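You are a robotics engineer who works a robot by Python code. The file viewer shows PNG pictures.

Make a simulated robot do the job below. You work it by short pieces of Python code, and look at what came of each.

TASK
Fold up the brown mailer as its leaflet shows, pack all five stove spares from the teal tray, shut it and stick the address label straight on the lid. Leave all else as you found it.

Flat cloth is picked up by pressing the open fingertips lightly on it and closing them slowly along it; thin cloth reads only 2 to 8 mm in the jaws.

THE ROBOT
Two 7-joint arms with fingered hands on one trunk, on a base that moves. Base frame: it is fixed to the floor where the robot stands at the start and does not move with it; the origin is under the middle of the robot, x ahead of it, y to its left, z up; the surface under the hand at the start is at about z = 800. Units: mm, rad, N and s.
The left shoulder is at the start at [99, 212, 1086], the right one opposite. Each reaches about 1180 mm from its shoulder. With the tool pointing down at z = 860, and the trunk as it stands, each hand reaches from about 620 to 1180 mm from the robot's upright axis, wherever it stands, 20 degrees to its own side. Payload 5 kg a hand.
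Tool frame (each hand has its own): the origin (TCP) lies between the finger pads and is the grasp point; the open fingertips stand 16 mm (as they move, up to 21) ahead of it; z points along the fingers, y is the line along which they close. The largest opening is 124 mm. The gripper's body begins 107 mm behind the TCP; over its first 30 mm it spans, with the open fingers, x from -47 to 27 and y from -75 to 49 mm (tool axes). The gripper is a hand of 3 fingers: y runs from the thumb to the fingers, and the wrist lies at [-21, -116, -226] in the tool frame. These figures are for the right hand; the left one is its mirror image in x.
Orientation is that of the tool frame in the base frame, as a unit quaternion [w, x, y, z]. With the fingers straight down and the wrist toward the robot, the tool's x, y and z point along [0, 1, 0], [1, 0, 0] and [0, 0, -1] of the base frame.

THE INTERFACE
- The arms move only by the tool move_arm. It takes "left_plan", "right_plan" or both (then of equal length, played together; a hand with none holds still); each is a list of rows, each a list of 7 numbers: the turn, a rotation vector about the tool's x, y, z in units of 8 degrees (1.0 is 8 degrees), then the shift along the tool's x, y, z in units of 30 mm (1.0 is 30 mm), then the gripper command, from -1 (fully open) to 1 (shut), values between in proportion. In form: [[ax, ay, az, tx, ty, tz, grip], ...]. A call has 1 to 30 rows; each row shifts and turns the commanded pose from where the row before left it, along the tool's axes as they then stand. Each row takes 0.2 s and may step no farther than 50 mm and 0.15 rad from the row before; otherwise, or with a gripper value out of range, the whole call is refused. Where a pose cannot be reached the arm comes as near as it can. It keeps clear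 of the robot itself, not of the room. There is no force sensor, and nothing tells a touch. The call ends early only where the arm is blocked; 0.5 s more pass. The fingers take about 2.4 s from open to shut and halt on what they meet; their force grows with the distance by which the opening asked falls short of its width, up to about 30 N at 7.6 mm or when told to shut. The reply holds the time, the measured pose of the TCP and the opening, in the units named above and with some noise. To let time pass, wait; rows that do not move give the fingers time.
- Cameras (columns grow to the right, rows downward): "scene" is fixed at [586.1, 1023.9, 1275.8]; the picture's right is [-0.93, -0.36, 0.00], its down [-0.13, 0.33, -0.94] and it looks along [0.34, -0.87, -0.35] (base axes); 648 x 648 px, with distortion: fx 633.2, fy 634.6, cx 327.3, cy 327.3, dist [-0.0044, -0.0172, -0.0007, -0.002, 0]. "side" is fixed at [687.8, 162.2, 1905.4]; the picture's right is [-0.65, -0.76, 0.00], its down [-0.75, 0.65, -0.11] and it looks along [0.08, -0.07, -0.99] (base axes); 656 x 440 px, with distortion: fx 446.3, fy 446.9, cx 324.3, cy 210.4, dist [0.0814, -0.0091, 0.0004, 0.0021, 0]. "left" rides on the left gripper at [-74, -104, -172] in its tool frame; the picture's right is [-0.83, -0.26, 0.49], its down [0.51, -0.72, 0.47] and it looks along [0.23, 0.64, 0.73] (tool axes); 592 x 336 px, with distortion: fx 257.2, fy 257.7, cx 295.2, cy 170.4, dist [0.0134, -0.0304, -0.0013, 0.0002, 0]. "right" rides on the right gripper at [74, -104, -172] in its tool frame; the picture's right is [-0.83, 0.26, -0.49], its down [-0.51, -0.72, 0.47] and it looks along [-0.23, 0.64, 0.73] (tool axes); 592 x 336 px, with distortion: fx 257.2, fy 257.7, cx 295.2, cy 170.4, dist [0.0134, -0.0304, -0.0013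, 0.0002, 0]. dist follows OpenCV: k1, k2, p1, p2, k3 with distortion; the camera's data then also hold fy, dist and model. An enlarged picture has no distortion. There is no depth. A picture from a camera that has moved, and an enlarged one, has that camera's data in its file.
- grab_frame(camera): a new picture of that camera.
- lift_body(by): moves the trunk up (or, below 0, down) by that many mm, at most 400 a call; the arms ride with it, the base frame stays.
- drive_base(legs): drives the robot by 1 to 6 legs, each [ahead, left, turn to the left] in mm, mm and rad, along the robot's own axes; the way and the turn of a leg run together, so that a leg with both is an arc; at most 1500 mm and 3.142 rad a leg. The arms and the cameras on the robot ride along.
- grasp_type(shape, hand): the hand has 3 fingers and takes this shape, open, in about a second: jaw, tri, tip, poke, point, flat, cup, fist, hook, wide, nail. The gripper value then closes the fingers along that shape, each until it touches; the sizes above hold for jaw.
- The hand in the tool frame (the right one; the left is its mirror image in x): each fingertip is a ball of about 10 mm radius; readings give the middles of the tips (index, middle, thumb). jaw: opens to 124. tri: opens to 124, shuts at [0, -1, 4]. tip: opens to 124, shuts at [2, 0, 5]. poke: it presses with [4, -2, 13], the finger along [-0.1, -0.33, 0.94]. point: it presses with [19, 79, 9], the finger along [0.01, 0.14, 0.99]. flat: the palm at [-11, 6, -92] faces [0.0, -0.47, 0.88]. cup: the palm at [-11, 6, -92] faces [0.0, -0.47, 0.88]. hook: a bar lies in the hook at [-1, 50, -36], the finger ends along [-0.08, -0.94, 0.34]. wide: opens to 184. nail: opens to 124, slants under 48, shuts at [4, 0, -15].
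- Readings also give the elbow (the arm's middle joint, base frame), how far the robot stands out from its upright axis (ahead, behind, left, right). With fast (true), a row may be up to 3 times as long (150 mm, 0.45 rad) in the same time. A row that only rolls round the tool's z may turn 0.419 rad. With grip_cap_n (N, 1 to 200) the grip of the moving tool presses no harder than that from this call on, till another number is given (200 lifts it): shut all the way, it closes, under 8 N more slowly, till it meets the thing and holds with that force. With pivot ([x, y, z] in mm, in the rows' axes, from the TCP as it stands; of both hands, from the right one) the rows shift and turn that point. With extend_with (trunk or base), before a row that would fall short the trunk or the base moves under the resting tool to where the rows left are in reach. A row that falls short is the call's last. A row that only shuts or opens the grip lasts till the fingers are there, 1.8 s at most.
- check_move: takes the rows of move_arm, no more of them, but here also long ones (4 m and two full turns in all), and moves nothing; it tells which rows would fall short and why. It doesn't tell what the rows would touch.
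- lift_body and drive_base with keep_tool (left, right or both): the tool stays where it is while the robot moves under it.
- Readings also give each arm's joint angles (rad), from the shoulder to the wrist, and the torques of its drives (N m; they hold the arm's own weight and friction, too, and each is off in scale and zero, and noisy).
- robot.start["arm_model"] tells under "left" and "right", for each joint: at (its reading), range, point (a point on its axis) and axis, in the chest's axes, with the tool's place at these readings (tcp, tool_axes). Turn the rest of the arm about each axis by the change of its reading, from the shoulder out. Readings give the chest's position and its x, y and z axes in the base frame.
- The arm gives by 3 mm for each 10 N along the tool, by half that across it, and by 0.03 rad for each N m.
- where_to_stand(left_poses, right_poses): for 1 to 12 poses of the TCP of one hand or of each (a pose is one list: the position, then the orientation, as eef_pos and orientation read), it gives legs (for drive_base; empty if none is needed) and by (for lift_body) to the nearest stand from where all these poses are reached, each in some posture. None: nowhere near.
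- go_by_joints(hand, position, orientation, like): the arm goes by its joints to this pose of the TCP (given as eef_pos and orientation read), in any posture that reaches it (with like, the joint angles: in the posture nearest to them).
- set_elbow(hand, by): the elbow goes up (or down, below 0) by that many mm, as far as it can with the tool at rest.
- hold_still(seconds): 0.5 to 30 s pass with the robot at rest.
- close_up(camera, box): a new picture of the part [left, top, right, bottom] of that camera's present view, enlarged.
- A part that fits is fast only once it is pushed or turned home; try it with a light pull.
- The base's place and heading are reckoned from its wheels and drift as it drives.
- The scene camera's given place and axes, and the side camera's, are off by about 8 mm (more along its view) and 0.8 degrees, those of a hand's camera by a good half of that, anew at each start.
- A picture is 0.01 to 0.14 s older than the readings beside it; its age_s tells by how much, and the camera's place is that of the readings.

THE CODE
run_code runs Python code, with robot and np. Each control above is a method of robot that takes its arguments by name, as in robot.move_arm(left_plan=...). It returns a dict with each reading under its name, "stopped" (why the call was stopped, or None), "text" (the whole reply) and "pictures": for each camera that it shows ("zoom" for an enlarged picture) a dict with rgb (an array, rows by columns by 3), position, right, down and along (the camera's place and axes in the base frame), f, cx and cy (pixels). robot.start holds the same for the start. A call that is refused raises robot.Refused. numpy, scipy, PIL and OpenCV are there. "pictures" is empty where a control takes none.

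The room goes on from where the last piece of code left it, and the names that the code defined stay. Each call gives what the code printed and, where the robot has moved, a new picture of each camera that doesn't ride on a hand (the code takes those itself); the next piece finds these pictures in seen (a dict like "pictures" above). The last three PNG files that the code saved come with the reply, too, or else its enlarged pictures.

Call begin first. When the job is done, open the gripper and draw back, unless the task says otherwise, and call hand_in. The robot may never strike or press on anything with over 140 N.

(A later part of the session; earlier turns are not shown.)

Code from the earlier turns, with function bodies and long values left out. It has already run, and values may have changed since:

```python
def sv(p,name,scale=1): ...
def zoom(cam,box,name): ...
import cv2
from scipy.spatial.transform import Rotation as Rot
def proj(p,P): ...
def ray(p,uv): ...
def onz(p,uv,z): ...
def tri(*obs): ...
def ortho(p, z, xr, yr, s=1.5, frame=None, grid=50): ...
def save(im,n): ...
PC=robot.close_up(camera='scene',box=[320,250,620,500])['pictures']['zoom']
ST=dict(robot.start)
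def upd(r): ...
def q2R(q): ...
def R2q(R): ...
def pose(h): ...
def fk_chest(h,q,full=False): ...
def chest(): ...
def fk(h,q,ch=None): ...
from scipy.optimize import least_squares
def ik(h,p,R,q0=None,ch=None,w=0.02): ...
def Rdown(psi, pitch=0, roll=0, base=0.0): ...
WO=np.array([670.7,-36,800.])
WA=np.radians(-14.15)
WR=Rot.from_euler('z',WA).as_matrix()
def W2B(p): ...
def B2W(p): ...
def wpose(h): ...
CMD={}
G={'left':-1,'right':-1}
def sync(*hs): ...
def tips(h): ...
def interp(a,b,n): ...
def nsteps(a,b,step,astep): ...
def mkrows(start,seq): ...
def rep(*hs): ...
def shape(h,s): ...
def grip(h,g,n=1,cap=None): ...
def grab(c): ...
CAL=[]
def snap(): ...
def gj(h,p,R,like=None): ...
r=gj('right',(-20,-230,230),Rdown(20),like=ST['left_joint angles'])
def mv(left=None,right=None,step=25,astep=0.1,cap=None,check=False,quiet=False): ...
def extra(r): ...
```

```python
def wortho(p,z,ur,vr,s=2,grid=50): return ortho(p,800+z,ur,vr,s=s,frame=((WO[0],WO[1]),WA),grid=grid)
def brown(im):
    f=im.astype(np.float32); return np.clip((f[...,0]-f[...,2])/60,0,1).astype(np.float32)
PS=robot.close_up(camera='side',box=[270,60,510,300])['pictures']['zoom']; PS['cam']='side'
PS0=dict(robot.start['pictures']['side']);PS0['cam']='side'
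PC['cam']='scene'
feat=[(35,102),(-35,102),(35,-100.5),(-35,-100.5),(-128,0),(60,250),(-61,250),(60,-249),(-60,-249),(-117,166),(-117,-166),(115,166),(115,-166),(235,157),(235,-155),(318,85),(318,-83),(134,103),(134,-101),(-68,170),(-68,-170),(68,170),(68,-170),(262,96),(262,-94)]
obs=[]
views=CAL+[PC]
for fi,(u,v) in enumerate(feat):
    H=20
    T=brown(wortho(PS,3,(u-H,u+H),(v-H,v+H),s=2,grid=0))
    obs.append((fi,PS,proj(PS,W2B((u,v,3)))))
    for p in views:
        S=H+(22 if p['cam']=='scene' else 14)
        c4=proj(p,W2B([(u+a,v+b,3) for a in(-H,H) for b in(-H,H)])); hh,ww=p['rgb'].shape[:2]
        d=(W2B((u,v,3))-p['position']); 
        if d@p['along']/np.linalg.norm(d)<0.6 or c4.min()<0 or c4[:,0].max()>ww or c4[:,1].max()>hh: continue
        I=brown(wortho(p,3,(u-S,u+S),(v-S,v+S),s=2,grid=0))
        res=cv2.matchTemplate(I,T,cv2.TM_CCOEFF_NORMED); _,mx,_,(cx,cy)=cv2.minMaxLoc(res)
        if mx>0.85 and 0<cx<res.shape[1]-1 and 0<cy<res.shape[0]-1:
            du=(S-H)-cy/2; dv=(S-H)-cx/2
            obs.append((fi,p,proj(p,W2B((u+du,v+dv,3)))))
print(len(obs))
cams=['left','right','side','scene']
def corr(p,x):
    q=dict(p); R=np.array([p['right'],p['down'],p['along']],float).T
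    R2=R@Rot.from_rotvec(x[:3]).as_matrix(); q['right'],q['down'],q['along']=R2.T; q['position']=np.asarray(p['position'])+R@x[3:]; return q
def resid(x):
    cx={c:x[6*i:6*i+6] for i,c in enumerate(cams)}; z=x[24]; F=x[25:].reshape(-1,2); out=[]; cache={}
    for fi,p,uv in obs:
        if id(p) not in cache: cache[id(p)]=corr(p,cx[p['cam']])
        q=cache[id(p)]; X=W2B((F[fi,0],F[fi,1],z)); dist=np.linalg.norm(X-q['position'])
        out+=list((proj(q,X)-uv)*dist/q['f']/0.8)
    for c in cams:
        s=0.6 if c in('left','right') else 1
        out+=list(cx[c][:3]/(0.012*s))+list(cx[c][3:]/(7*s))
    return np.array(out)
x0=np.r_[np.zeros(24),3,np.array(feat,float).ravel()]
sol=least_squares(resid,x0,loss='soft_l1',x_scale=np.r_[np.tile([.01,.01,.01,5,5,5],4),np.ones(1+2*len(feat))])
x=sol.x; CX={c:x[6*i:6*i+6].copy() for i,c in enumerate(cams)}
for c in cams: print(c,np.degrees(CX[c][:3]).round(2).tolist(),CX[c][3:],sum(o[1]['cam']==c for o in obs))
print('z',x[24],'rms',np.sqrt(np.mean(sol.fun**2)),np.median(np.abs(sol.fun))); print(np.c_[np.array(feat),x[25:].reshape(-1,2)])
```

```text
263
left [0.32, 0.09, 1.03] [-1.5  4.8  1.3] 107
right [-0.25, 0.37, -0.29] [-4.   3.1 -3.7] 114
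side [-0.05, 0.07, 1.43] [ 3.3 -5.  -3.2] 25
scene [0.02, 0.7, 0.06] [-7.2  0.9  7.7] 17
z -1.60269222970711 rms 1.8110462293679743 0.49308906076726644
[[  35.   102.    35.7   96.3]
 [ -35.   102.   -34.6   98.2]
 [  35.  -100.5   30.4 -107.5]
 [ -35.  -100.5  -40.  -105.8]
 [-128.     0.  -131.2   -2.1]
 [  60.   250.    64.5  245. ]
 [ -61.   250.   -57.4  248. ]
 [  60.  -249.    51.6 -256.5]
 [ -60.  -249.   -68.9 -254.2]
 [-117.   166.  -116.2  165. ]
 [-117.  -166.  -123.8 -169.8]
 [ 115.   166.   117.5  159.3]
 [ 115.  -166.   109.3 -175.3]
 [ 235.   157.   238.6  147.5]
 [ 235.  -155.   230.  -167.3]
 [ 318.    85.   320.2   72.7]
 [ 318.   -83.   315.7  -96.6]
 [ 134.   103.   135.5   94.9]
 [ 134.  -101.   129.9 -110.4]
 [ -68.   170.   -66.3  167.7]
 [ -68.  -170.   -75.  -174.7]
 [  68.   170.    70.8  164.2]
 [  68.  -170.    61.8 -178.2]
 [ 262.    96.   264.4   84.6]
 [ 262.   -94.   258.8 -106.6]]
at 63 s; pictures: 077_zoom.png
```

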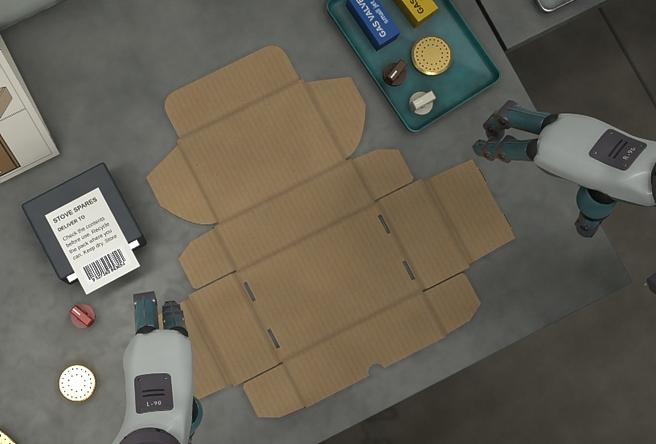

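```python
e=np.linalg.norm(sol.fun[:2*len(obs)].reshape(-1,2),axis=1); obs=[o for o,k in zip(obs,e) if k<3]; print(len(obs))
sol=least_squares(resid,sol.x,loss='soft_l1',x_scale=np.r_[np.tile([.01,.01,.01,5,5,5],4),np.ones(1+2*len(feat))])
x=sol.x; CX={c:x[6*i:6*i+6].copy() for i,c in enumerate(cams)}; print('z',x[24],np.sqrt(np.mean(sol.fun**2)))
F=x[25:].reshape(-1,2); F0=np.array(feat,float)
A=F0-F0.mean(0);B=F-F.mean(0); ang=np.arctan2((A[:,0]*B[:,1]-A[:,1]*B[:,0]).sum(),(A*B).sum()); sc=np.sqrt((B**2).sum()/(A**2).sum()); print(np.degrees(ang),sc)
cen=F[:4].mean(0); print(cen)
old={h:(W2B(CMD[h][0]),WR@CMD[h][1]) for h in CMD}
WO=W2B((cen[0],cen[1],0)); WA=WA+ang; WR=Rot.from_euler('z',WA).as_matrix()
for h in CMD: CMD[h]=(B2W(old[h][0]),WR.T@old[h][1])
print(WO,np.degrees(WA))
def grab(c):
    p=robot.grab_frame(camera=c)['pictures'][c]; p=corr(p,CX[c]); p['cam']=c; return p
def zoom(c,box,name=None):
    p=robot.close_up(camera=c,box=[int(b) for b in box])['pictures']['zoom']; p=corr(p,CX[c]); p['cam']=c
    if name: sv(p,name)
    return p
def look(c,P,half,name=None):
    # enlarged picture of camera c about work point P, half-size in mm
    f=grab(c) if c in('left','right') else FIX[c]
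    X=W2B(P); uv=proj(f,X); s=half*f['f']/((X-f['position'])@f['along']); hh,ww=f['rgb'].shape[:2]; sx=s*ww/hh
    cx=np.clip(uv[0],sx,ww-sx) if sx<ww/2 else ww/2; cy=np.clip(uv[1],s,hh-s) if s<hh/2 else hh/2
    return zoom(c,[max(0,cx-sx),max(0,cy-s),min(ww,cx+sx),min(hh,cy+s)],name)
FIX={c:grab(c) for c in('side','scene')}
def wp(p,uv,z): return B2W(onz(p,uv,800+z))
def wtri(*o):
    X,e=tri(*o); return B2W(X),e
shape('right','poke'); print(ST['right_fingertips'],ST['right_gripper_width'])
def tcp_for(h,i,P,R): return np.array(P,float)-R@np.array(ST[h+'_fingertips'][i])
R=Rdown(45)
G['right']=1
mv(right=(tcp_for('right',0,(0,0,60),R),R)); print(ST['right_fingertips'])
for z in (25,18,16,14,12,10,8,6):
    mv(right=(tcp_for('right',0,(0,0,z),R) if z==25 else CMD['right'][0]+[0,0,z-zl],R),quiet=True); zl=z
    print(z,'tcp err',wpose('right')[0]-CMD['right'][0],'tip',tips('right')[0],ST['right_fingertips'][0],ST['right_joint torques'])
```

```text
246
z -2.41986432164973 0.8686088235579762
-1.4482123583767927 1.0079461437923931
[-2.1 -4.7]
[667.5 -40.  800. ] -15.598212358376795
[[4.0, 7.1, 6.2], [-13.3, -3.5, -55.2], [14.1, -1.1, -43.7]] 0.2
right tcp [-2.3 -6.4 65.7] err [-0.1  1.4 -0.5] aerr [-0.3 -0.2 -0.2] w 0.2 tips [[-4.1, -2.5, 62.1], [2.8, -18.2, 121.4], [-12.1, -2.9, 115.4]]
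[[4.1, 1.5, 3.6], [-12.2, -4.8, -55.6], [9.2, -4.6, -49.7]]
25 tcp err [ 1.7  0.7 -1.2] tip [ 0.5  0.2 22.8] [4.6, 0.3, 4.6] [36.44, 7.87, 15.8, 7.15, -0.46, 2.31, 0.14]
18 tcp err [ 0.9  0.9 -0.1] tip [-0.3  0.4 16.9] [4.6, 0.3, 4.6] [36.4, 6.87, 15.67, 8.3, -0.49, 2.32, -0.02]
16 tcp err [ 2.   0.4 -1.1] tip [ 0.8 -0.1 13.9] [4.6, 0.3, 4.6] [36.73, 7.13, 16.77, 7.33, -0.33, 2.31, 0.11]
14 tcp err [1.7 1.  0.2] tip [ 0.5  0.5 13.2] [4.6, 0.3, 4.6] [35.87, 7.54, 15.47, 6.09, -0.24, 1.96, 0.06]
12 tcp err [1.8 1.1 2.1] tip [ 0.7  0.7 13.1] [4.6, 0.3, 4.6] [32.89, 8.47, 12.93, 6.21, -0.22, 1.53, 0.01]
10 tcp err [1.7 1.  4. ] tip [ 0.5  0.5 13. ] [4.6, 0.3, 4.6] [29.31, 9.34, 11.59, 4.91, 0.14, 0.99, 0.06]
8 tcp err [2.3 2.3 6.5] tip [ 2.   2.4 14.3] [4.4, 1.3, 3.8] [27.37, 8.5, 9.84, 3.99, 0.16, 0.19, -0.07]
6 tcp err [1.  1.1 6.7] tip [-1.4  0.9 13.1] [5.7, -0.4, 3.2] [25.51, 10.48, 8.2, 4.24, 0.22, 0.3, -0.13]
at 74 s; pictures: scene, side
```

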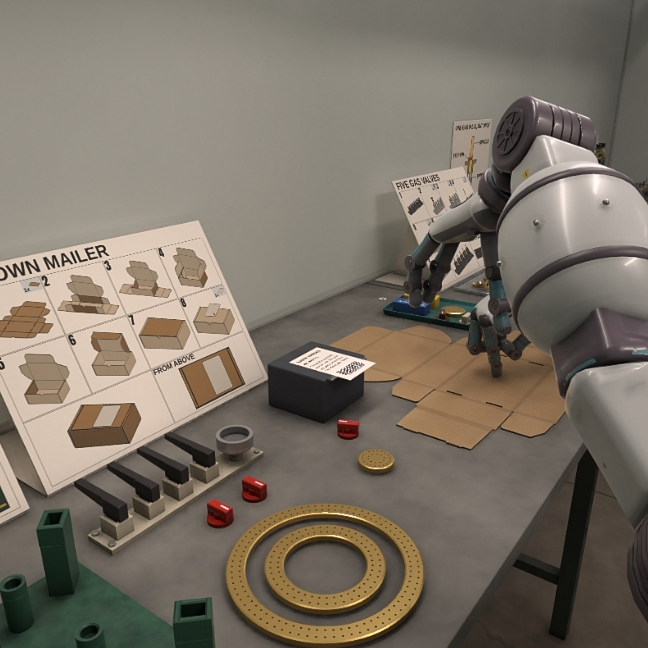

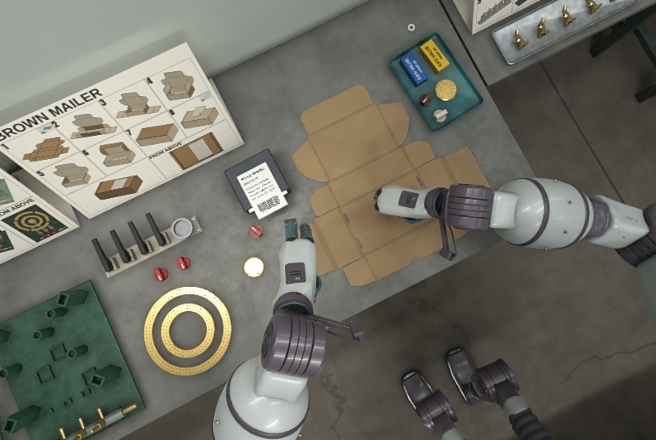

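```python
mv(right=(CMD['right'][0]+[0,0,60],None))
WO_,WA_,WR_=WO.copy(),WA,WR.copy()
def resid2(y): return resid(np.r_[y[:24],2.5,y[24:]])
F1=B2W(np.c_[np.array([np.array([670.7,-36,800.])+Rot.from_euler('z',np.radians(-14.15)).as_matrix()@np.r_[f,0] for f in F])])[:,:2]
s2=least_squares(resid2,np.r_[sol.x[:24],F1.ravel()],loss='soft_l1',x_scale=np.r_[np.tile([.01,.01,.01,5,5,5],4),np.ones(2*len(feat))])
print(np.sqrt(np.mean(s2.fun**2)),s2.cost,sol.cost)
for i,c in enumerate(cams): print(c,np.degrees(s2.x[6*i:6*i+3]).round(2).tolist(),s2.x[6*i+3:6*i+6],CX[c][3:])
print(s2.x[24:].reshape(-1,2)[:9].tolist())
cam=B2W(FIX['scene']['position']); print(cam)
P=np.array([-60,380,260.]); d=P-cam; d/=np.linalg.norm(d)
xa=-d; ya=np.cross([0,0,-1],xa); ya/=np.linalg.norm(ya); za=np.cross(xa,ya); R=np.array([xa,ya,za]).T; print(R)
mv(left=(P,R))
def toolview(h,p,yr=(-110,150),zr=(-170,30),s=3,x=0):
    pp,RR=pose(h); Z,Y=np.meshgrid(np.arange(zr[0],zr[1],1/s),np.arange(yr[1],yr[0],-1/s),indexing='ij')
    uv=proj(p,pp+np.stack([np.full_like(Y,x),Y,Z],-1)@RR.T).astype(np.float32)
    im=cv2.remap(np.asarray(p['rgb']).astype(np.uint8),uv[...,0],uv[...,1],cv2.INTER_CUBIC)
    im=(255*(im/255.)**0.6).astype(np.uint8)
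    for z in range(int(np.ceil(zr[0]/20)*20),zr[1],20):
        cv2.putText(im,str(z),(0,int((z-zr[0])*s)),0,0.4,(255,255,0),1)
        for y in range(int(np.ceil(yr[0]/20)*20),yr[1],20): cv2.drawMarker(im,(int((yr[1]-y)*s),int((z-zr[0])*s)),(0,255,255),cv2.MARKER_CROSS,5,1)
    for y in range(int(np.ceil(yr[0]/20)*20),yr[1],20): cv2.putText(im,str(y),(int((yr[1]-y)*s)-8,10),0,0.4,(255,255,0),1)
    for t in ST[h+'_fingertips']: cv2.drawMarker(im,(int((yr[1]-t[1])*s),int((t[2]-zr[0])*s)),(255,0,0),cv2.MARKER_CROSS,7,1)
    return im
shape('left','nail'); grip('left',0.25,2)
p=look('scene',P+R@[0,0,-20],65); save(toolview('left',p,(-80,80),(-70,15),s=7),'a.png'); print(ST['left_fingertips'])
ims=[]
for s,g in(('jaw',-1),('jaw',1),('poke',1),('point',1)):
    shape('left',s); grip('left',g,2); p=look('scene',P+R@[0,10,-70],140); ims.append(toolview('left',p,(-130,120),(-190,30),s=2.5)); print(s,ST['left_fingertips'])
save(np.vstack([np.hstack(ims[:2]),np.hstack(ims[2:])]),'b.png')
```

```text
right tcp [ 3.2 -4.1 69.5] err [ 1.4 -0.1 -0.1] aerr [-0.1 -0.2 -0.2] w 0.2 tips [[-1.1, -0.3, 66.3], [8.2, -16.1, 125.1], [-7.4, -1.4, 119.3]]
0.8938444308719378 146.8209230723211 136.31384033231654
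left [0.35, 0.07, 1.02] [-2.6  3.3 -1.2] [-1.2  5.2  1.7]
right [-0.2, 0.36, -0.3] [-2.7  1.6 -6. ] [-4.4  3.6 -3.1]
side [0.05, 0.15, 1.42] [ 2.2 -3.  -4.2] [ 2.1 -3.6 -3. ]
scene [0.03, 0.74, 0.04] [-6.6 -2.3 10. ] [-8.2  1.6  8.3]
[[34.839029199118144, 101.65834868994969], [-35.29685575425649, 101.78447363954791], [34.76791252687096, -101.751760018557], [-35.34354876158986, -101.63347118329169], [-129.0677463445513, -0.5774981929093473], [59.81753670923112, 250.61558605446703], [-61.73430810373877, 250.558326354194], [59.89134573616093, -250.41103441175898], [-60.52236318494254, -250.85826684831167]]
[-353.6 1001.9  471.3]
[[-0.4  0.9 -0.1]
 [ 0.9  0.4  0.3]
 [ 0.3  0.  -1. ]]
left tcp [-58.5 380.8 259.1] err [ 1.5  0.8 -0.9] aerr [ 0.2 -0.1 -0. ] w 117.5 tips [[8.5, 405.3, 253.0], [-1.0, 426.9, 259.6], [-124.3, 350.3, 257.0]]
[[-4.2, 29.4, -14.0], [12.9, -3.9, -59.0], [-2.8, -31.5, -14.7]]
jaw [[-8.3, 70.7, 4.3], [15.3, 70.8, 4.5], [0.4, -72.8, 2.3]]
jaw [[-8.8, 67.9, 5.5], [14.7, 6.6, 5.2], [0.0, -20.2, 4.3]]
poke [[-5.2, 1.1, 4.4], [13.8, -4.0, -57.2], [-7.7, -3.7, -49.2]]
point [[-18.7, 73.0, 4.0], [14.0, -8.2, -70.5], [-23.1, 37.0, -31.7]]
at 98 s; pictures: scene, side, a.png, b.png
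```

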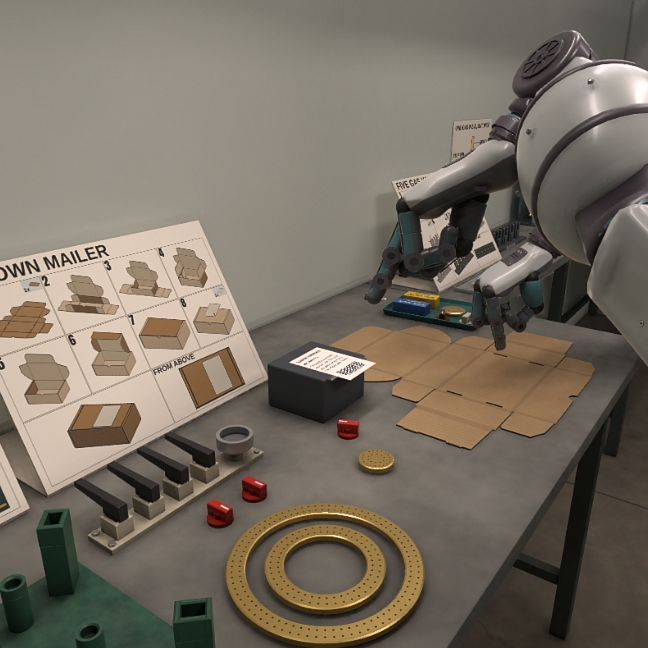

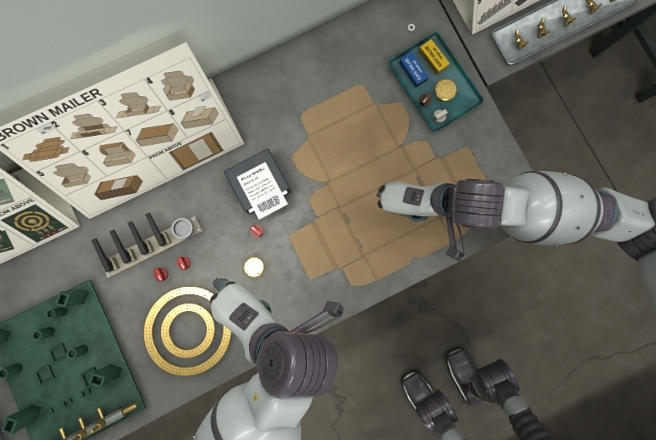

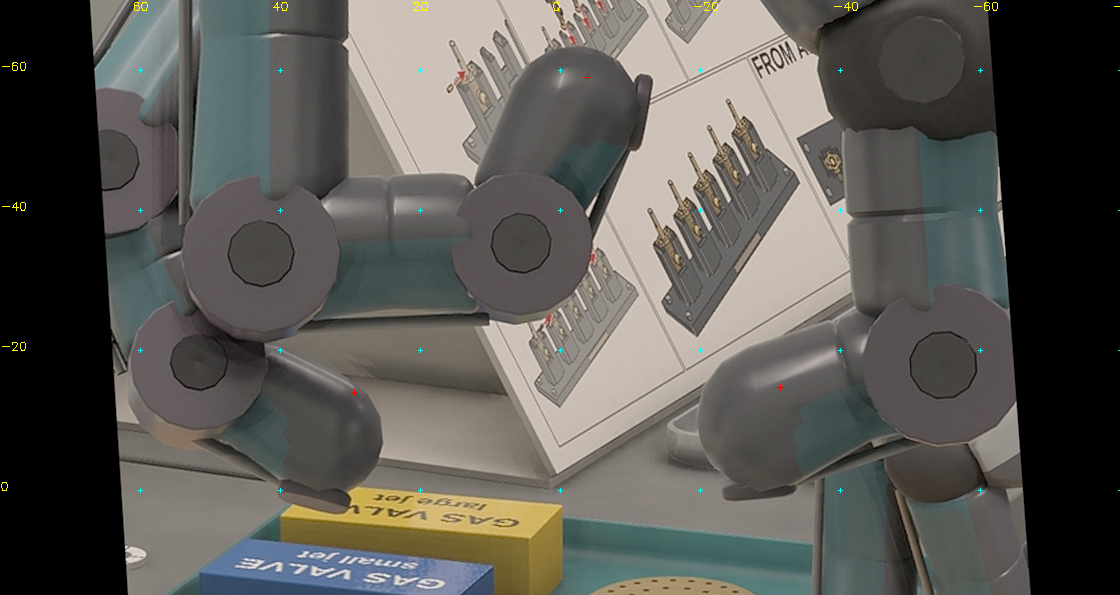

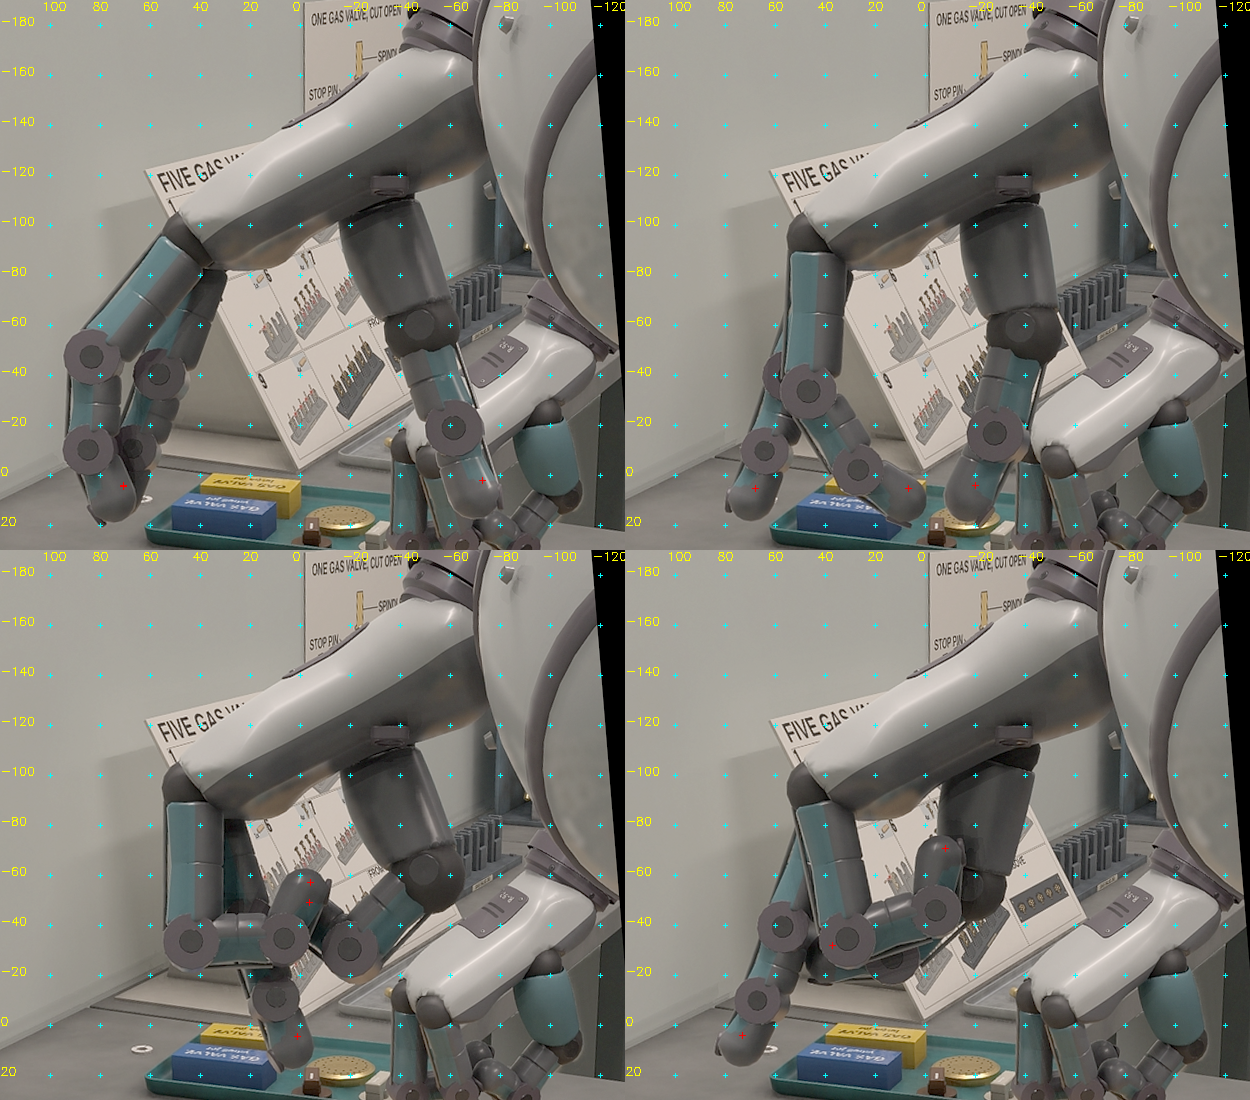

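```python
CX={c:s2.x[6*i:6*i+6].copy() for i,c in enumerate(cams)}; FIX={c:grab(c) for c in('side','scene')}
shape('left','jaw'); print(ST['left_fingertips']); grip('left',1,2); print(ST['left_fingertips'],ST['left_gripper_width']); grip('left',-1,2); print(ST['left_fingertips'])
shape('left','nail'); ims=[]
for g in(0.1,0.16,0.22,0.4):
    grip('left',g,2); p=look('scene',P+R@[0,0,-20],65); ims.append(toolview('left',p,(-70,70),(-60,15),s=5)); print(g,ST['left_fingertips'],ST['left_gripper_width'])
save(np.vstack([np.hstack(ims[:2]),np.hstack(ims[2:])]),'b.png')
```

```text
[[-9.5, 71.0, 3.9], [14.9, 59.9, 4.6], [-1.8, -68.0, 4.3]]
[[-7.8, 5.6, 4.6], [14.6, 2.7, 3.1], [0.0, -7.3, 3.8]] 0.0
[[-8.7, 69.5, 4.2], [15.0, 71.5, 4.8], [-0.6, -71.3, 2.2]]
0.1 [[-2.1, 37.2, -8.4], [12.6, -4.8, -58.1], [-1.2, -38.3, -10.3]] 54.8
0.16 [[-2.9, 29.0, -12.1], [13.1, -4.0, -62.2], [-3.7, -30.8, -12.5]] 52.7
0.22 [[-3.6, 33.9, -13.8], [12.7, -4.2, -56.9], [-1.7, -33.5, -16.1]] 48.2
0.4 [[-3.9, 28.4, -14.4], [12.7, -4.2, -56.9], [-3.4, -29.0, -15.4]] 35.7
at 115 s; pictures: scene, side, b.png
```

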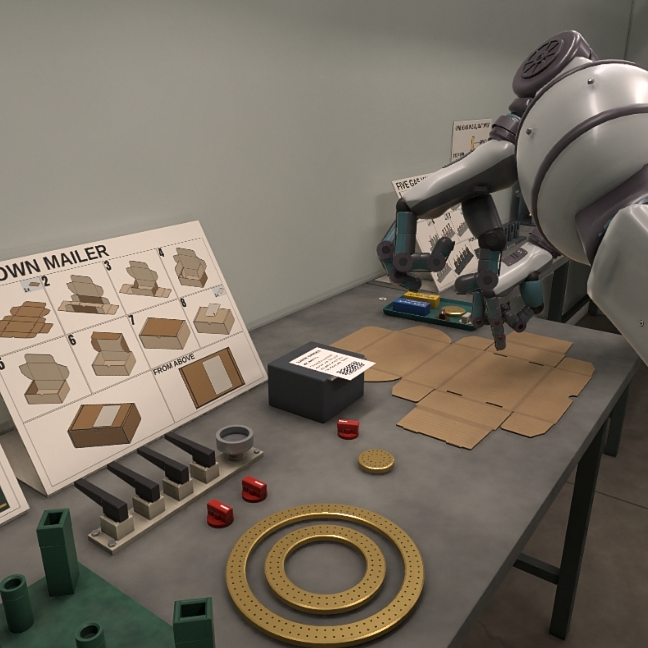

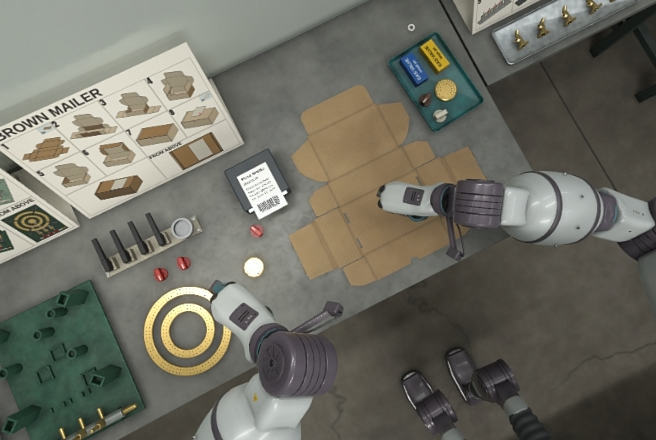

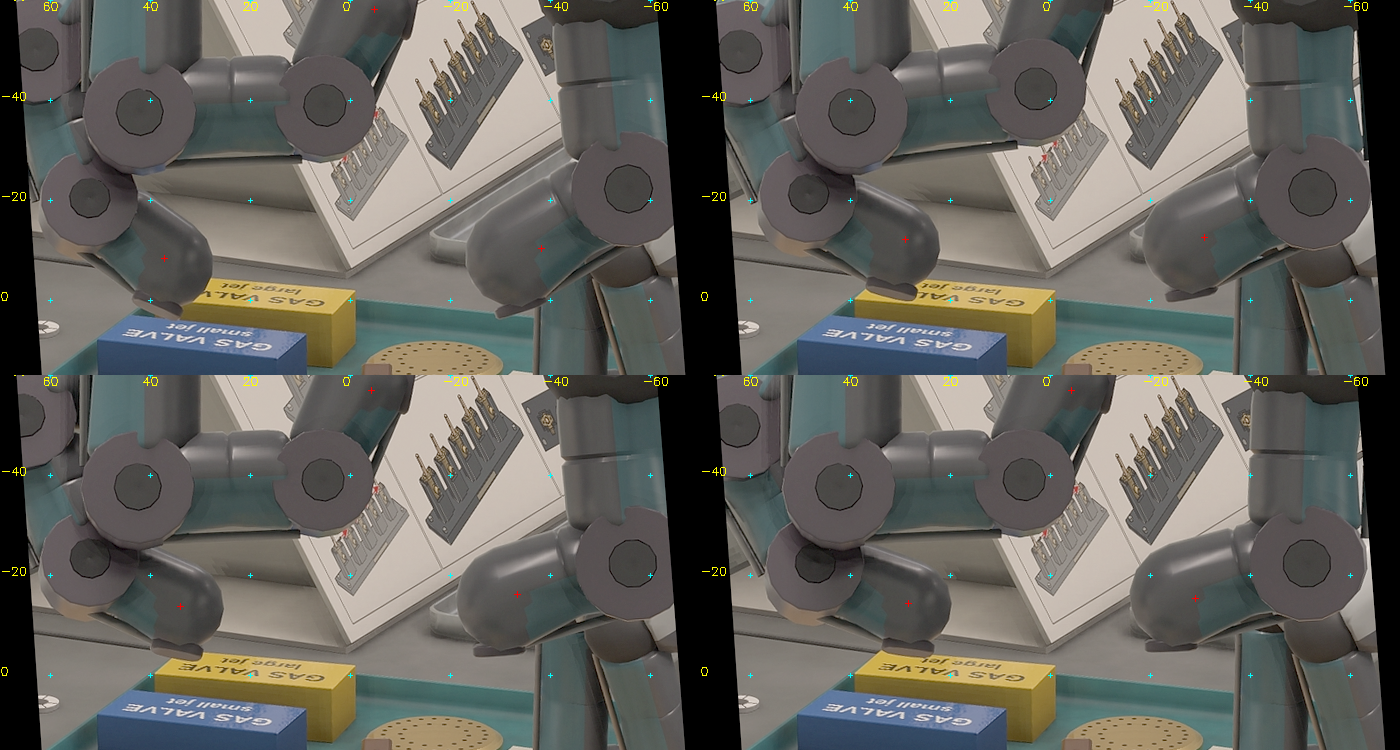

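```python
def FT(h,i): return np.array(ST[h+'_fingertips'][i],float)
def at(h,i,P,R,g=None):
    return (np.array(P,float)-R@FT(h,i),R) if g is None else (np.array(P,float)-R@FT(h,i),R,g)
def nudge(h,d,**k): return mv(**{h:(CMD[h][0]+np.array(d,float),None)},**k)
RR=Rdown(75)
mv(right=[at('right',0,(5,-50,50),RR)]); mv(right=[at('right',0,(5,-50,10),RR)],step=10)
grip('left',-0.3,2); grip('left',0.1,2)
RL=Rdown(0,8)
mv(left=[at('left',2,(-155,200,160),RL),at('left',2,(-155,50,80),RL),at('left',2,(-155,50,25),RL)])
print(ST['left_joint angles'])
for z in (16,13,11,9.5):
    mv(left=at('left',2,(-155,50,z),RL),step=5); print(ST['left_fingertips'],ST['left_joint torques'])
look('right',(-140,50,5),60,'a.png'); look('scene',(-140,50,15),60,'b.png'); look('left',(-140,50,5),60,'c.png')
```

```text
right tcp [  9.3 -50.8  52.1] err [ 0.5  1.  -1.5] aerr [ 0.1  0.  -0. ] w 0.2 tips [[5.5, -49.0, 48.5], [19.8, -58.7, 107.7], [-1.0, -53.8, 101.9]]
right tcp [  8.8 -50.2  17.7] err [0.  1.6 4.1] aerr [ 0.2 -0.1 -0.1] w 0.2 tips [[3.8, -48.6, 13.7], [19.2, -58.2, 73.3], [-1.6, -53.3, 67.5]]
left tcp [-115.7   52.7   20. ] err [ 0.3  0.9 -0.8] aerr [ 0.4 -0.1  0.2] w 55.7 tips [[-79.2, 50.7, 33.4], [-127.9, 65.0, 75.8], [-155.3, 50.2, 24.0]]
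[1.457, 0.74, -1.3, 2.361, 0.307, -1.66, 1.379]
left tcp [-115.9   52.6   10.8] err [-0.5  0.3 -1.2] aerr [ 0.2 -0.1  0.1] w 55.7 tips [[-79.3, 50.5, 24.3], [-128.1, 65.1, 66.6], [-155.5, 50.2, 14.8]]
[[-2.1, 38.1, -8.2], [12.7, -4.2, -56.9], [-2.3, -38.6, -9.5]] [22.2, 5.74, 13.56, 6.92, -1.2, 0.37, 0.02]
left tcp [-114.4   53.3    9.8] err [1.1 1.  0.8] aerr [ 0.2 -0.1  0.1] w 55.7 tips [[-77.8, 51.3, 23.3], [-126.5, 65.8, 65.6], [-153.9, 50.9, 13.8]]
[[-2.1, 38.1, -8.2], [12.7, -4.2, -56.9], [-2.3, -38.6, -9.5]] [23.28, 4.34, 12.51, 6.67, -1.22, 0.53, -0.1]
left tcp [-115.5   53.4    7.1] err [-0.1  1.1  0.1] aerr [ 0.2 -0.1  0.1] w 55.8 tips [[-78.9, 51.3, 20.6], [-127.7, 65.9, 62.9], [-155.1, 51.0, 11.1]]
[[-2.1, 38.1, -8.2], [12.7, -4.2, -56.9], [-2.3, -38.6, -9.5]] [21.82, 5.76, 12.47, 5.5, -1.1, 0.16, -0.19]
left tcp [-115.2   53.1    6.8] err [0.2 0.8 1.3] aerr [0.3 0.  0.1] w 55.4 tips [[-78.6, 51.0, 20.2], [-127.3, 65.5, 62.6], [-154.9, 51.8, 12.0]]
[[-2.1, 38.1, -8.2], [12.7, -4.2, -56.9], [-1.2, -38.6, -10.7]] [19.8, 5.02, 12.11, 5.34, -0.99, 0.31, -0.01]
at 128 s; pictures: scene, side, a.png, b.png, c.png
```

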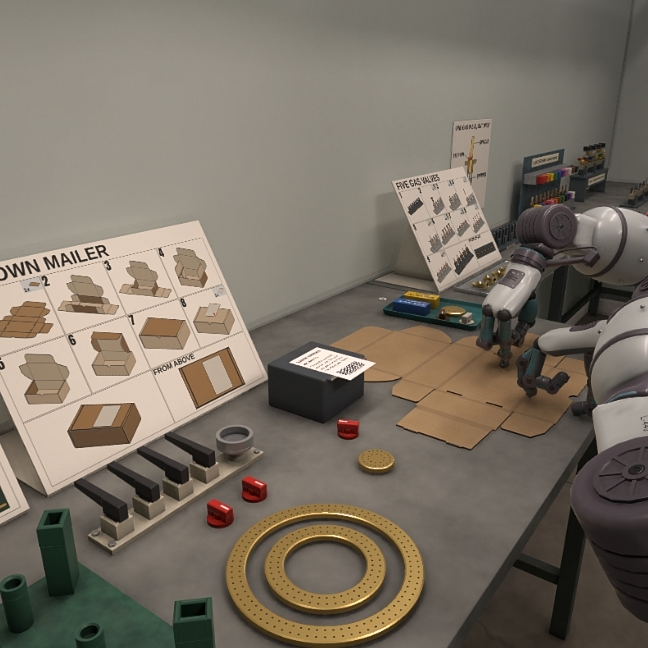

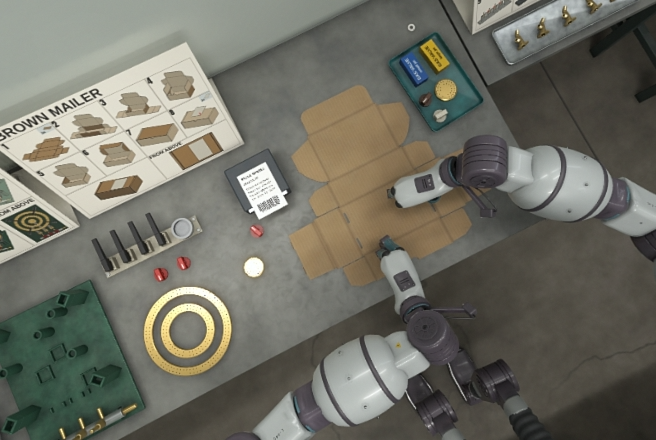

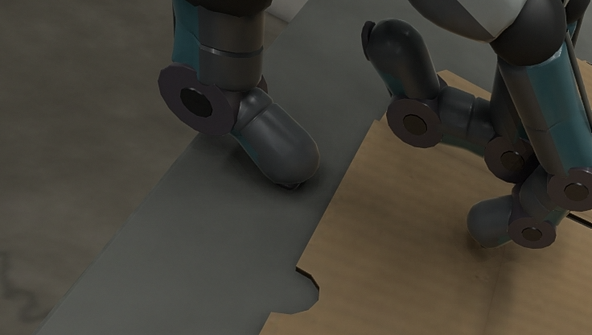

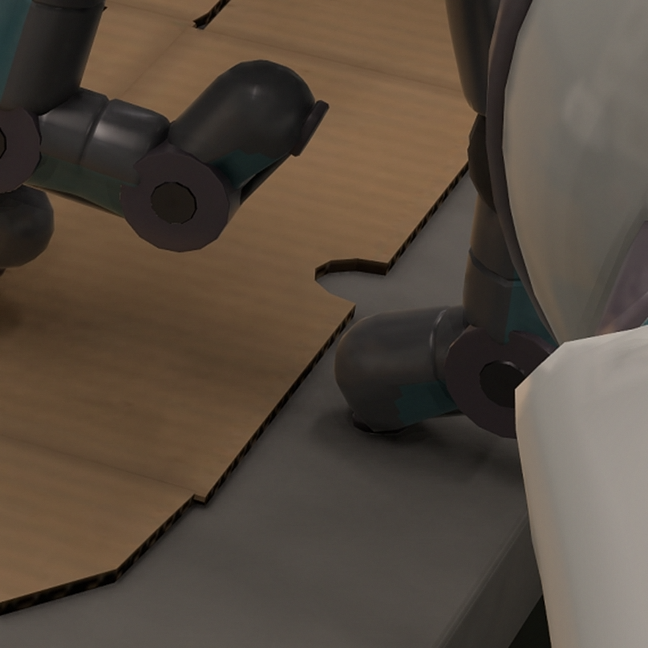

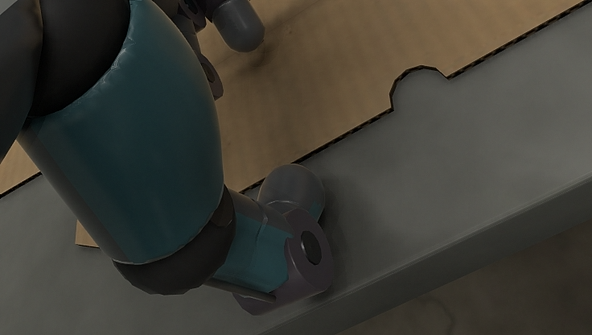

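```python
ims=[]
for d in([12,0,0],[3,0,0],[3,0,0],[1,0,8]):
    nudge('left',d,step=4); print(ST['left_fingertips'][2],ST['left_joint torques'])
    ims.append(cv2.resize(look('scene',(-135,50,10),40)['rgb'],(500,500)))
save(np.vstack([np.hstack(ims[:2]),np.hstack(ims[2:])]),'a.png')
```

```text
left tcp [-104.2   52.6    6.3] err [-0.7  0.3  0.8] aerr [-0.1  0.1  0.1] w 55.4 tips [[-67.6, 50.6, 19.6], [-116.2, 65.4, 62.1], [-144.5, 49.9, 10.8]]
[-2.6, -39.3, -10.0] [21.42, 5.23, 11.87, 4.22, -1.08, 0.45, 0.12]
left tcp [-102.7   52.9    7.2] err [-2.3  0.6  1.7] aerr [-0.2  0.2  0.1] w 55.5 tips [[-66.1, 50.9, 20.5], [-114.6, 65.8, 63.0], [-143.9, 50.3, 12.6]]
[-2.6, -40.1, -10.9] [21.3, 6.0, 12.25, 2.05, -1.26, 0.14, 0.06]
left tcp [-100.3   51.6    7.8] err [-2.8 -0.7  2.3] aerr [-0.3  0.4  0.1] w 55.9 tips [[-63.6, 49.7, 21.0], [-112.0, 64.6, 63.6], [-140.8, 49.5, 11.0]]
[-2.1, -39.7, -8.5] [22.55, 6.32, 11.53, 1.43, -1.88, 0.18, 0.02]
left tcp [-95.4  54.1  13.1] err [ 1.1  1.8 -0.4] aerr [-0.1 -0.1  0.1] w 55.5 tips [[-58.8, 52.1, 26.6], [-107.6, 66.9, 68.8], [-134.5, 52.2, 17.9]]
[-1.9, -38.1, -10.3] [23.51, 4.88, 13.34, 6.24, -1.41, 0.32, 0.21]
at 131 s; pictures: scene, side, a.png
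```

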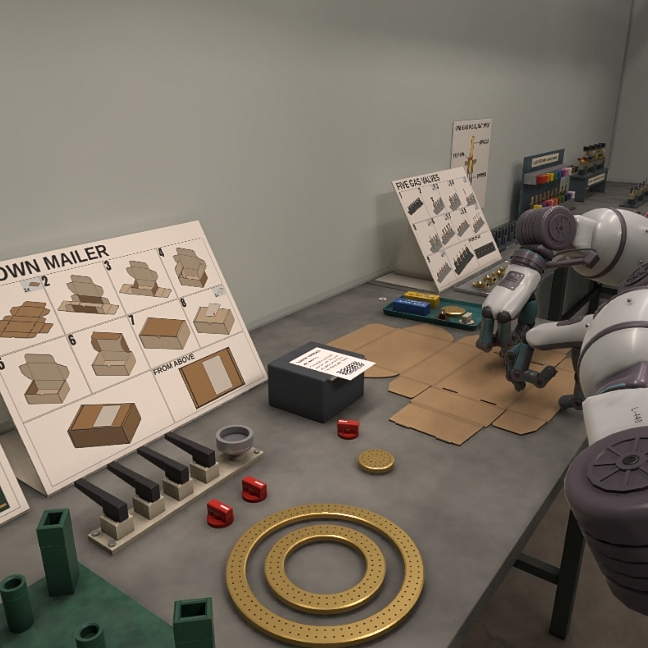

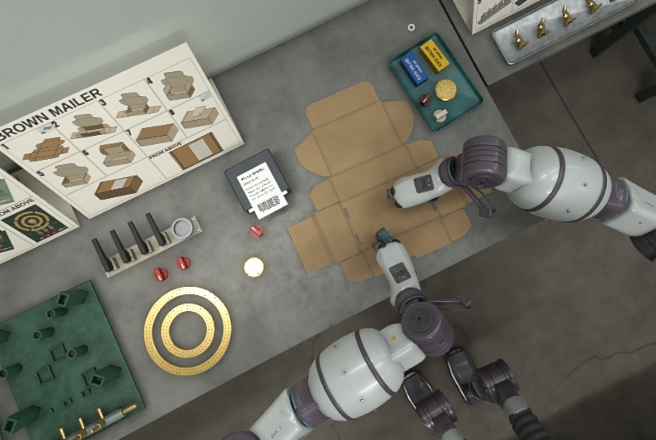

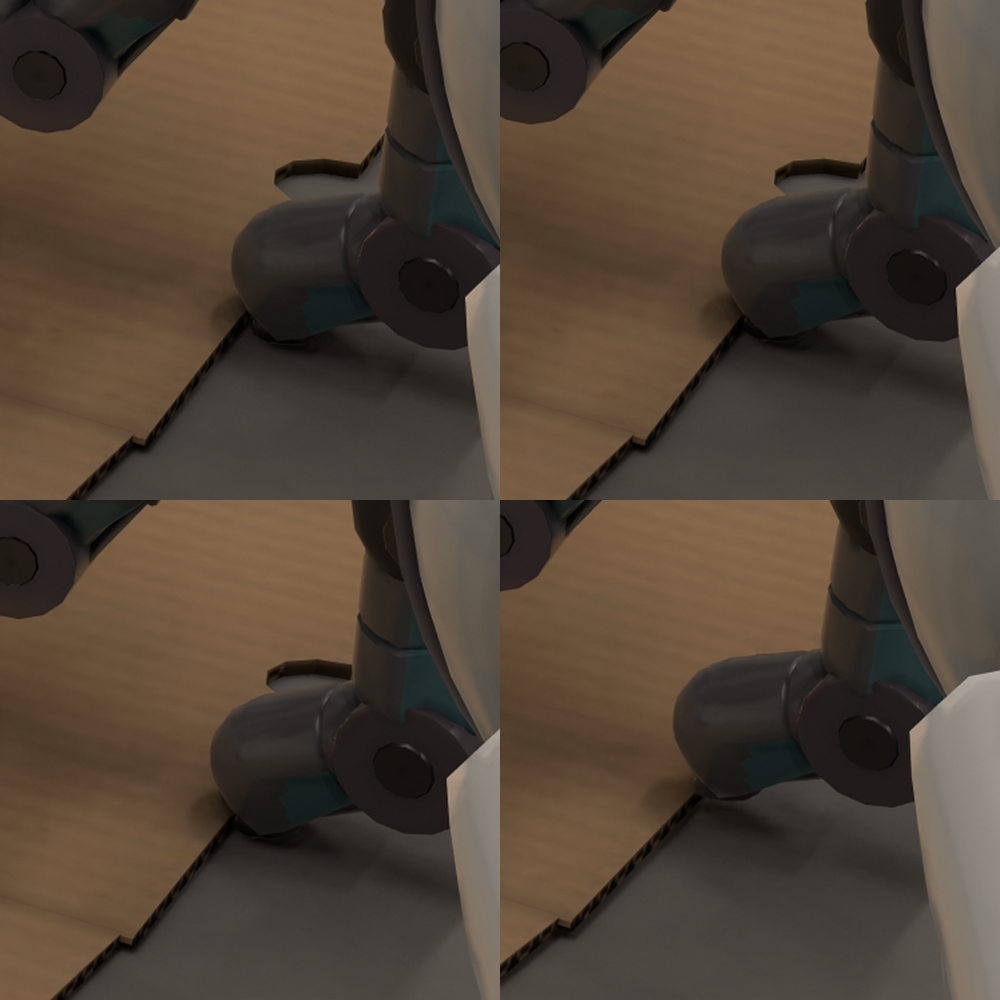

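```python
look('scene',(-110,110,10),70,'a.png'); look('right',(-130,30,5),60,'b.png')
p=zoom('side',[270,60,510,300]); save(wortho(p,3,(-200,360),(-320,320),s=1.5),'c.png')
```

```text
at 131 s; pictures: a.png, b.png, c.png
```

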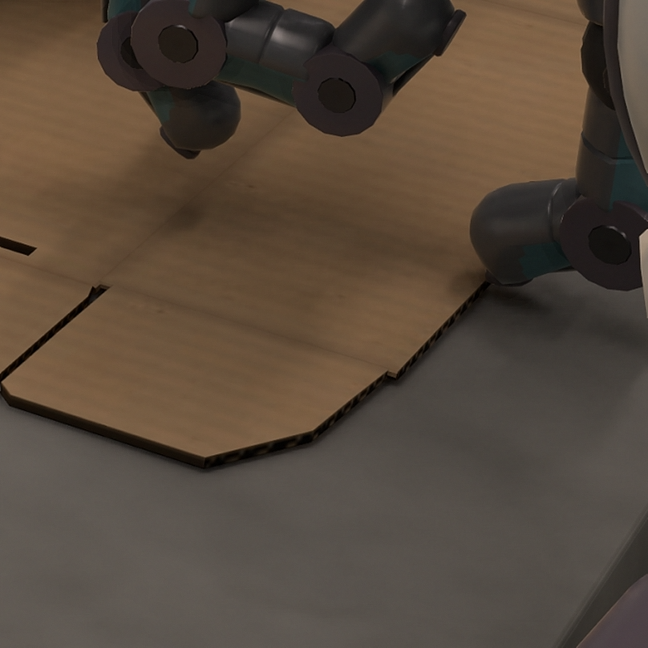

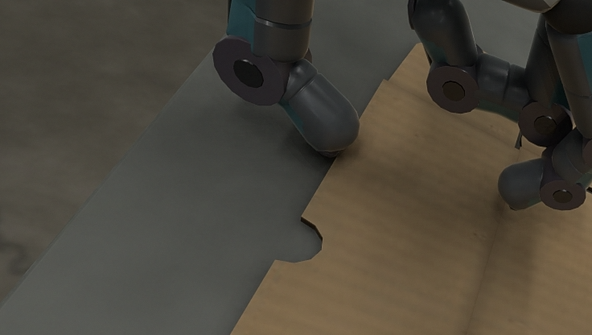

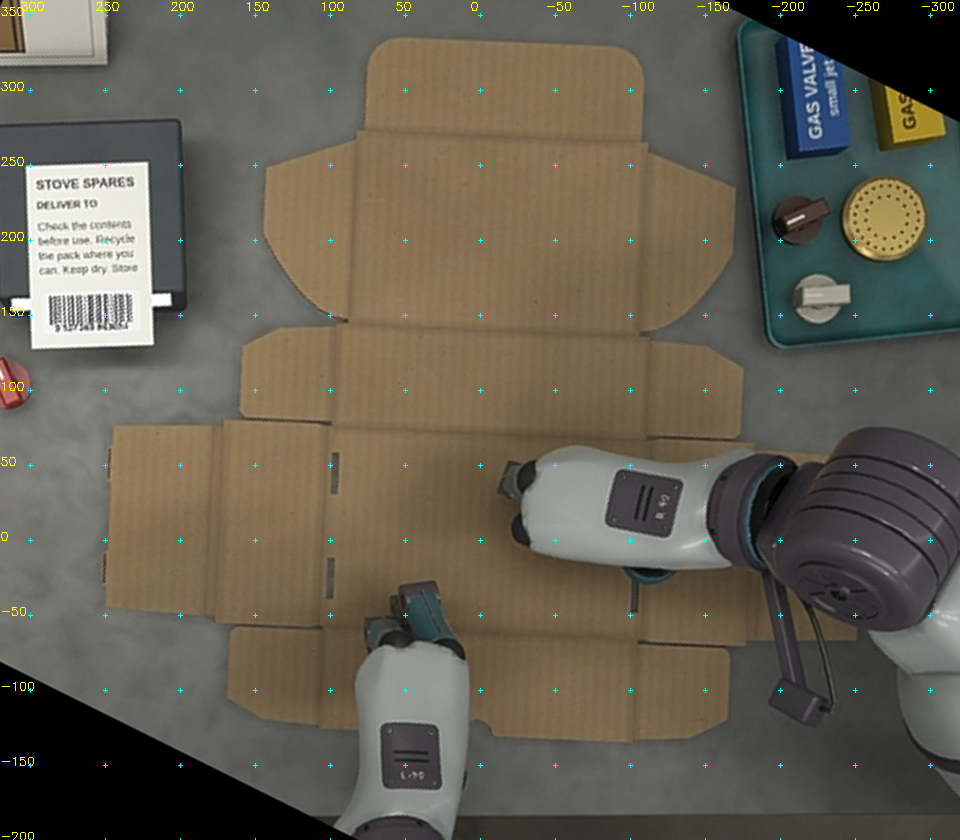

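```python
nudge('left',[-8,0,3],quiet=True); mv(left=[(CMD['left'][0]+[0,0,80],None),((0,260,200),Rdown(-20))])
nudge('right',[0,0,70],quiet=True); shape('right','jaw'); grip('right',-1,2); print(ST['right_fingertips'])
REF=brown(wortho(corr(PS,CX['side']),3,(-200,360),(-320,320),s=1,grid=0))
def blankpose(fs=None):
    p=zoom('side',[270,60,510,300]); I=brown(wortho(p,3,(-260,400),(-360,360),s=2,grid=0)); Rf=brown(wortho(corr(PS,CX['side']),3,(-260,400),(-360,360),s=2,grid=0)); A=[];B=[]
    for (u,v) in (fs or feat):
        r,c=int((400-u)*2),int((360-v)*2); T=Rf[r-36:r+36,c-36:c+36]; S=I[r-90:r+90,c-90:c+90]
        _,mx,_,(x,y)=cv2.minMaxLoc(cv2.matchTemplate(S,T,cv2.TM_CCOEFF_NORMED))
        if mx>0.85: A.append((u,v));B.append((u+(54-y)/2,v+(54-x)/2))
    M,inl=cv2.estimateAffinePartial2D(np.array(A,np.float32),np.array(B,np.float32),ransacReprojThreshold=1.5)
    return M[:,2],np.degrees(np.arctan2(M[1,0],M[0,0])),int(inl.sum())
t,a,n=blankpose(); print(t,a,n)
def Rz(d): return Rot.from_euler('z',d,degrees=True).as_matrix()
RR=Rdown(40); P=np.array([-55,-36,17.0])
P1=Rz(a)@P+np.r_[t,0]; R1=Rz(a)@RR
mv(right=[(P1+[0,0,40],R1)]); mv(right=[(P1+[0,0,-4],R1)],step=8); print(ST['right_fingertips'])
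mv(right=[(P+[0,0,-4],RR)],step=3,astep=0.02); print(blankpose())
```

```text
left tcp [  0.9 261.1 199.7] err [ 0.9  1.1 -0.3] aerr [-0.2 -0.3 -0. ] w 55.3 tips [[36.0, 246.1, 208.1], [1.0, 274.6, 256.6], [-35.6, 272.4, 209.8]]
[[8.4, 70.9, 4.2], [-15.4, 70.9, 4.4], [0.7, -73.2, 2.1]]
[ 5.6 -3.7] -2.709382167386544 14
right tcp [-50.5 -35.3  56.6] err [ 0.5  1.8 -0.4] aerr [0.4 0.1 0.1] w 116.2 tips [[0.8, 14.5, 52.6], [14.6, -3.4, 51.4], [-109.1, -79.1, 54.3]]
right tcp [-50.6 -35.2  16.9] err [0.4 1.8 3.9] aerr [ 0.6 -1.1  0.1] w 115.4 tips [[0.7, 14.5, 14.2], [14.6, -4.1, 14.2], [-109.2, -79.0, 13.3]]
[[8.4, 70.9, 4.2], [-14.8, 70.6, 4.2], [0.7, -73.2, 2.1]]
right tcp [-54.  -36.6  16.4] err [ 1.  -0.6  3.4] aerr [ 0.7 -1.2 -0.4] w 114.0 tips [[-4.6, 15.1, 13.9], [13.9, -2.2, 13.3], [-108.0, -81.6, 12.7]]
(array([ 5.5, -3.8]), np.float64(-2.6452219447152308), 17)
at 144 s; pictures: scene, side, 157_zoom.png, 161_zoom.png
```

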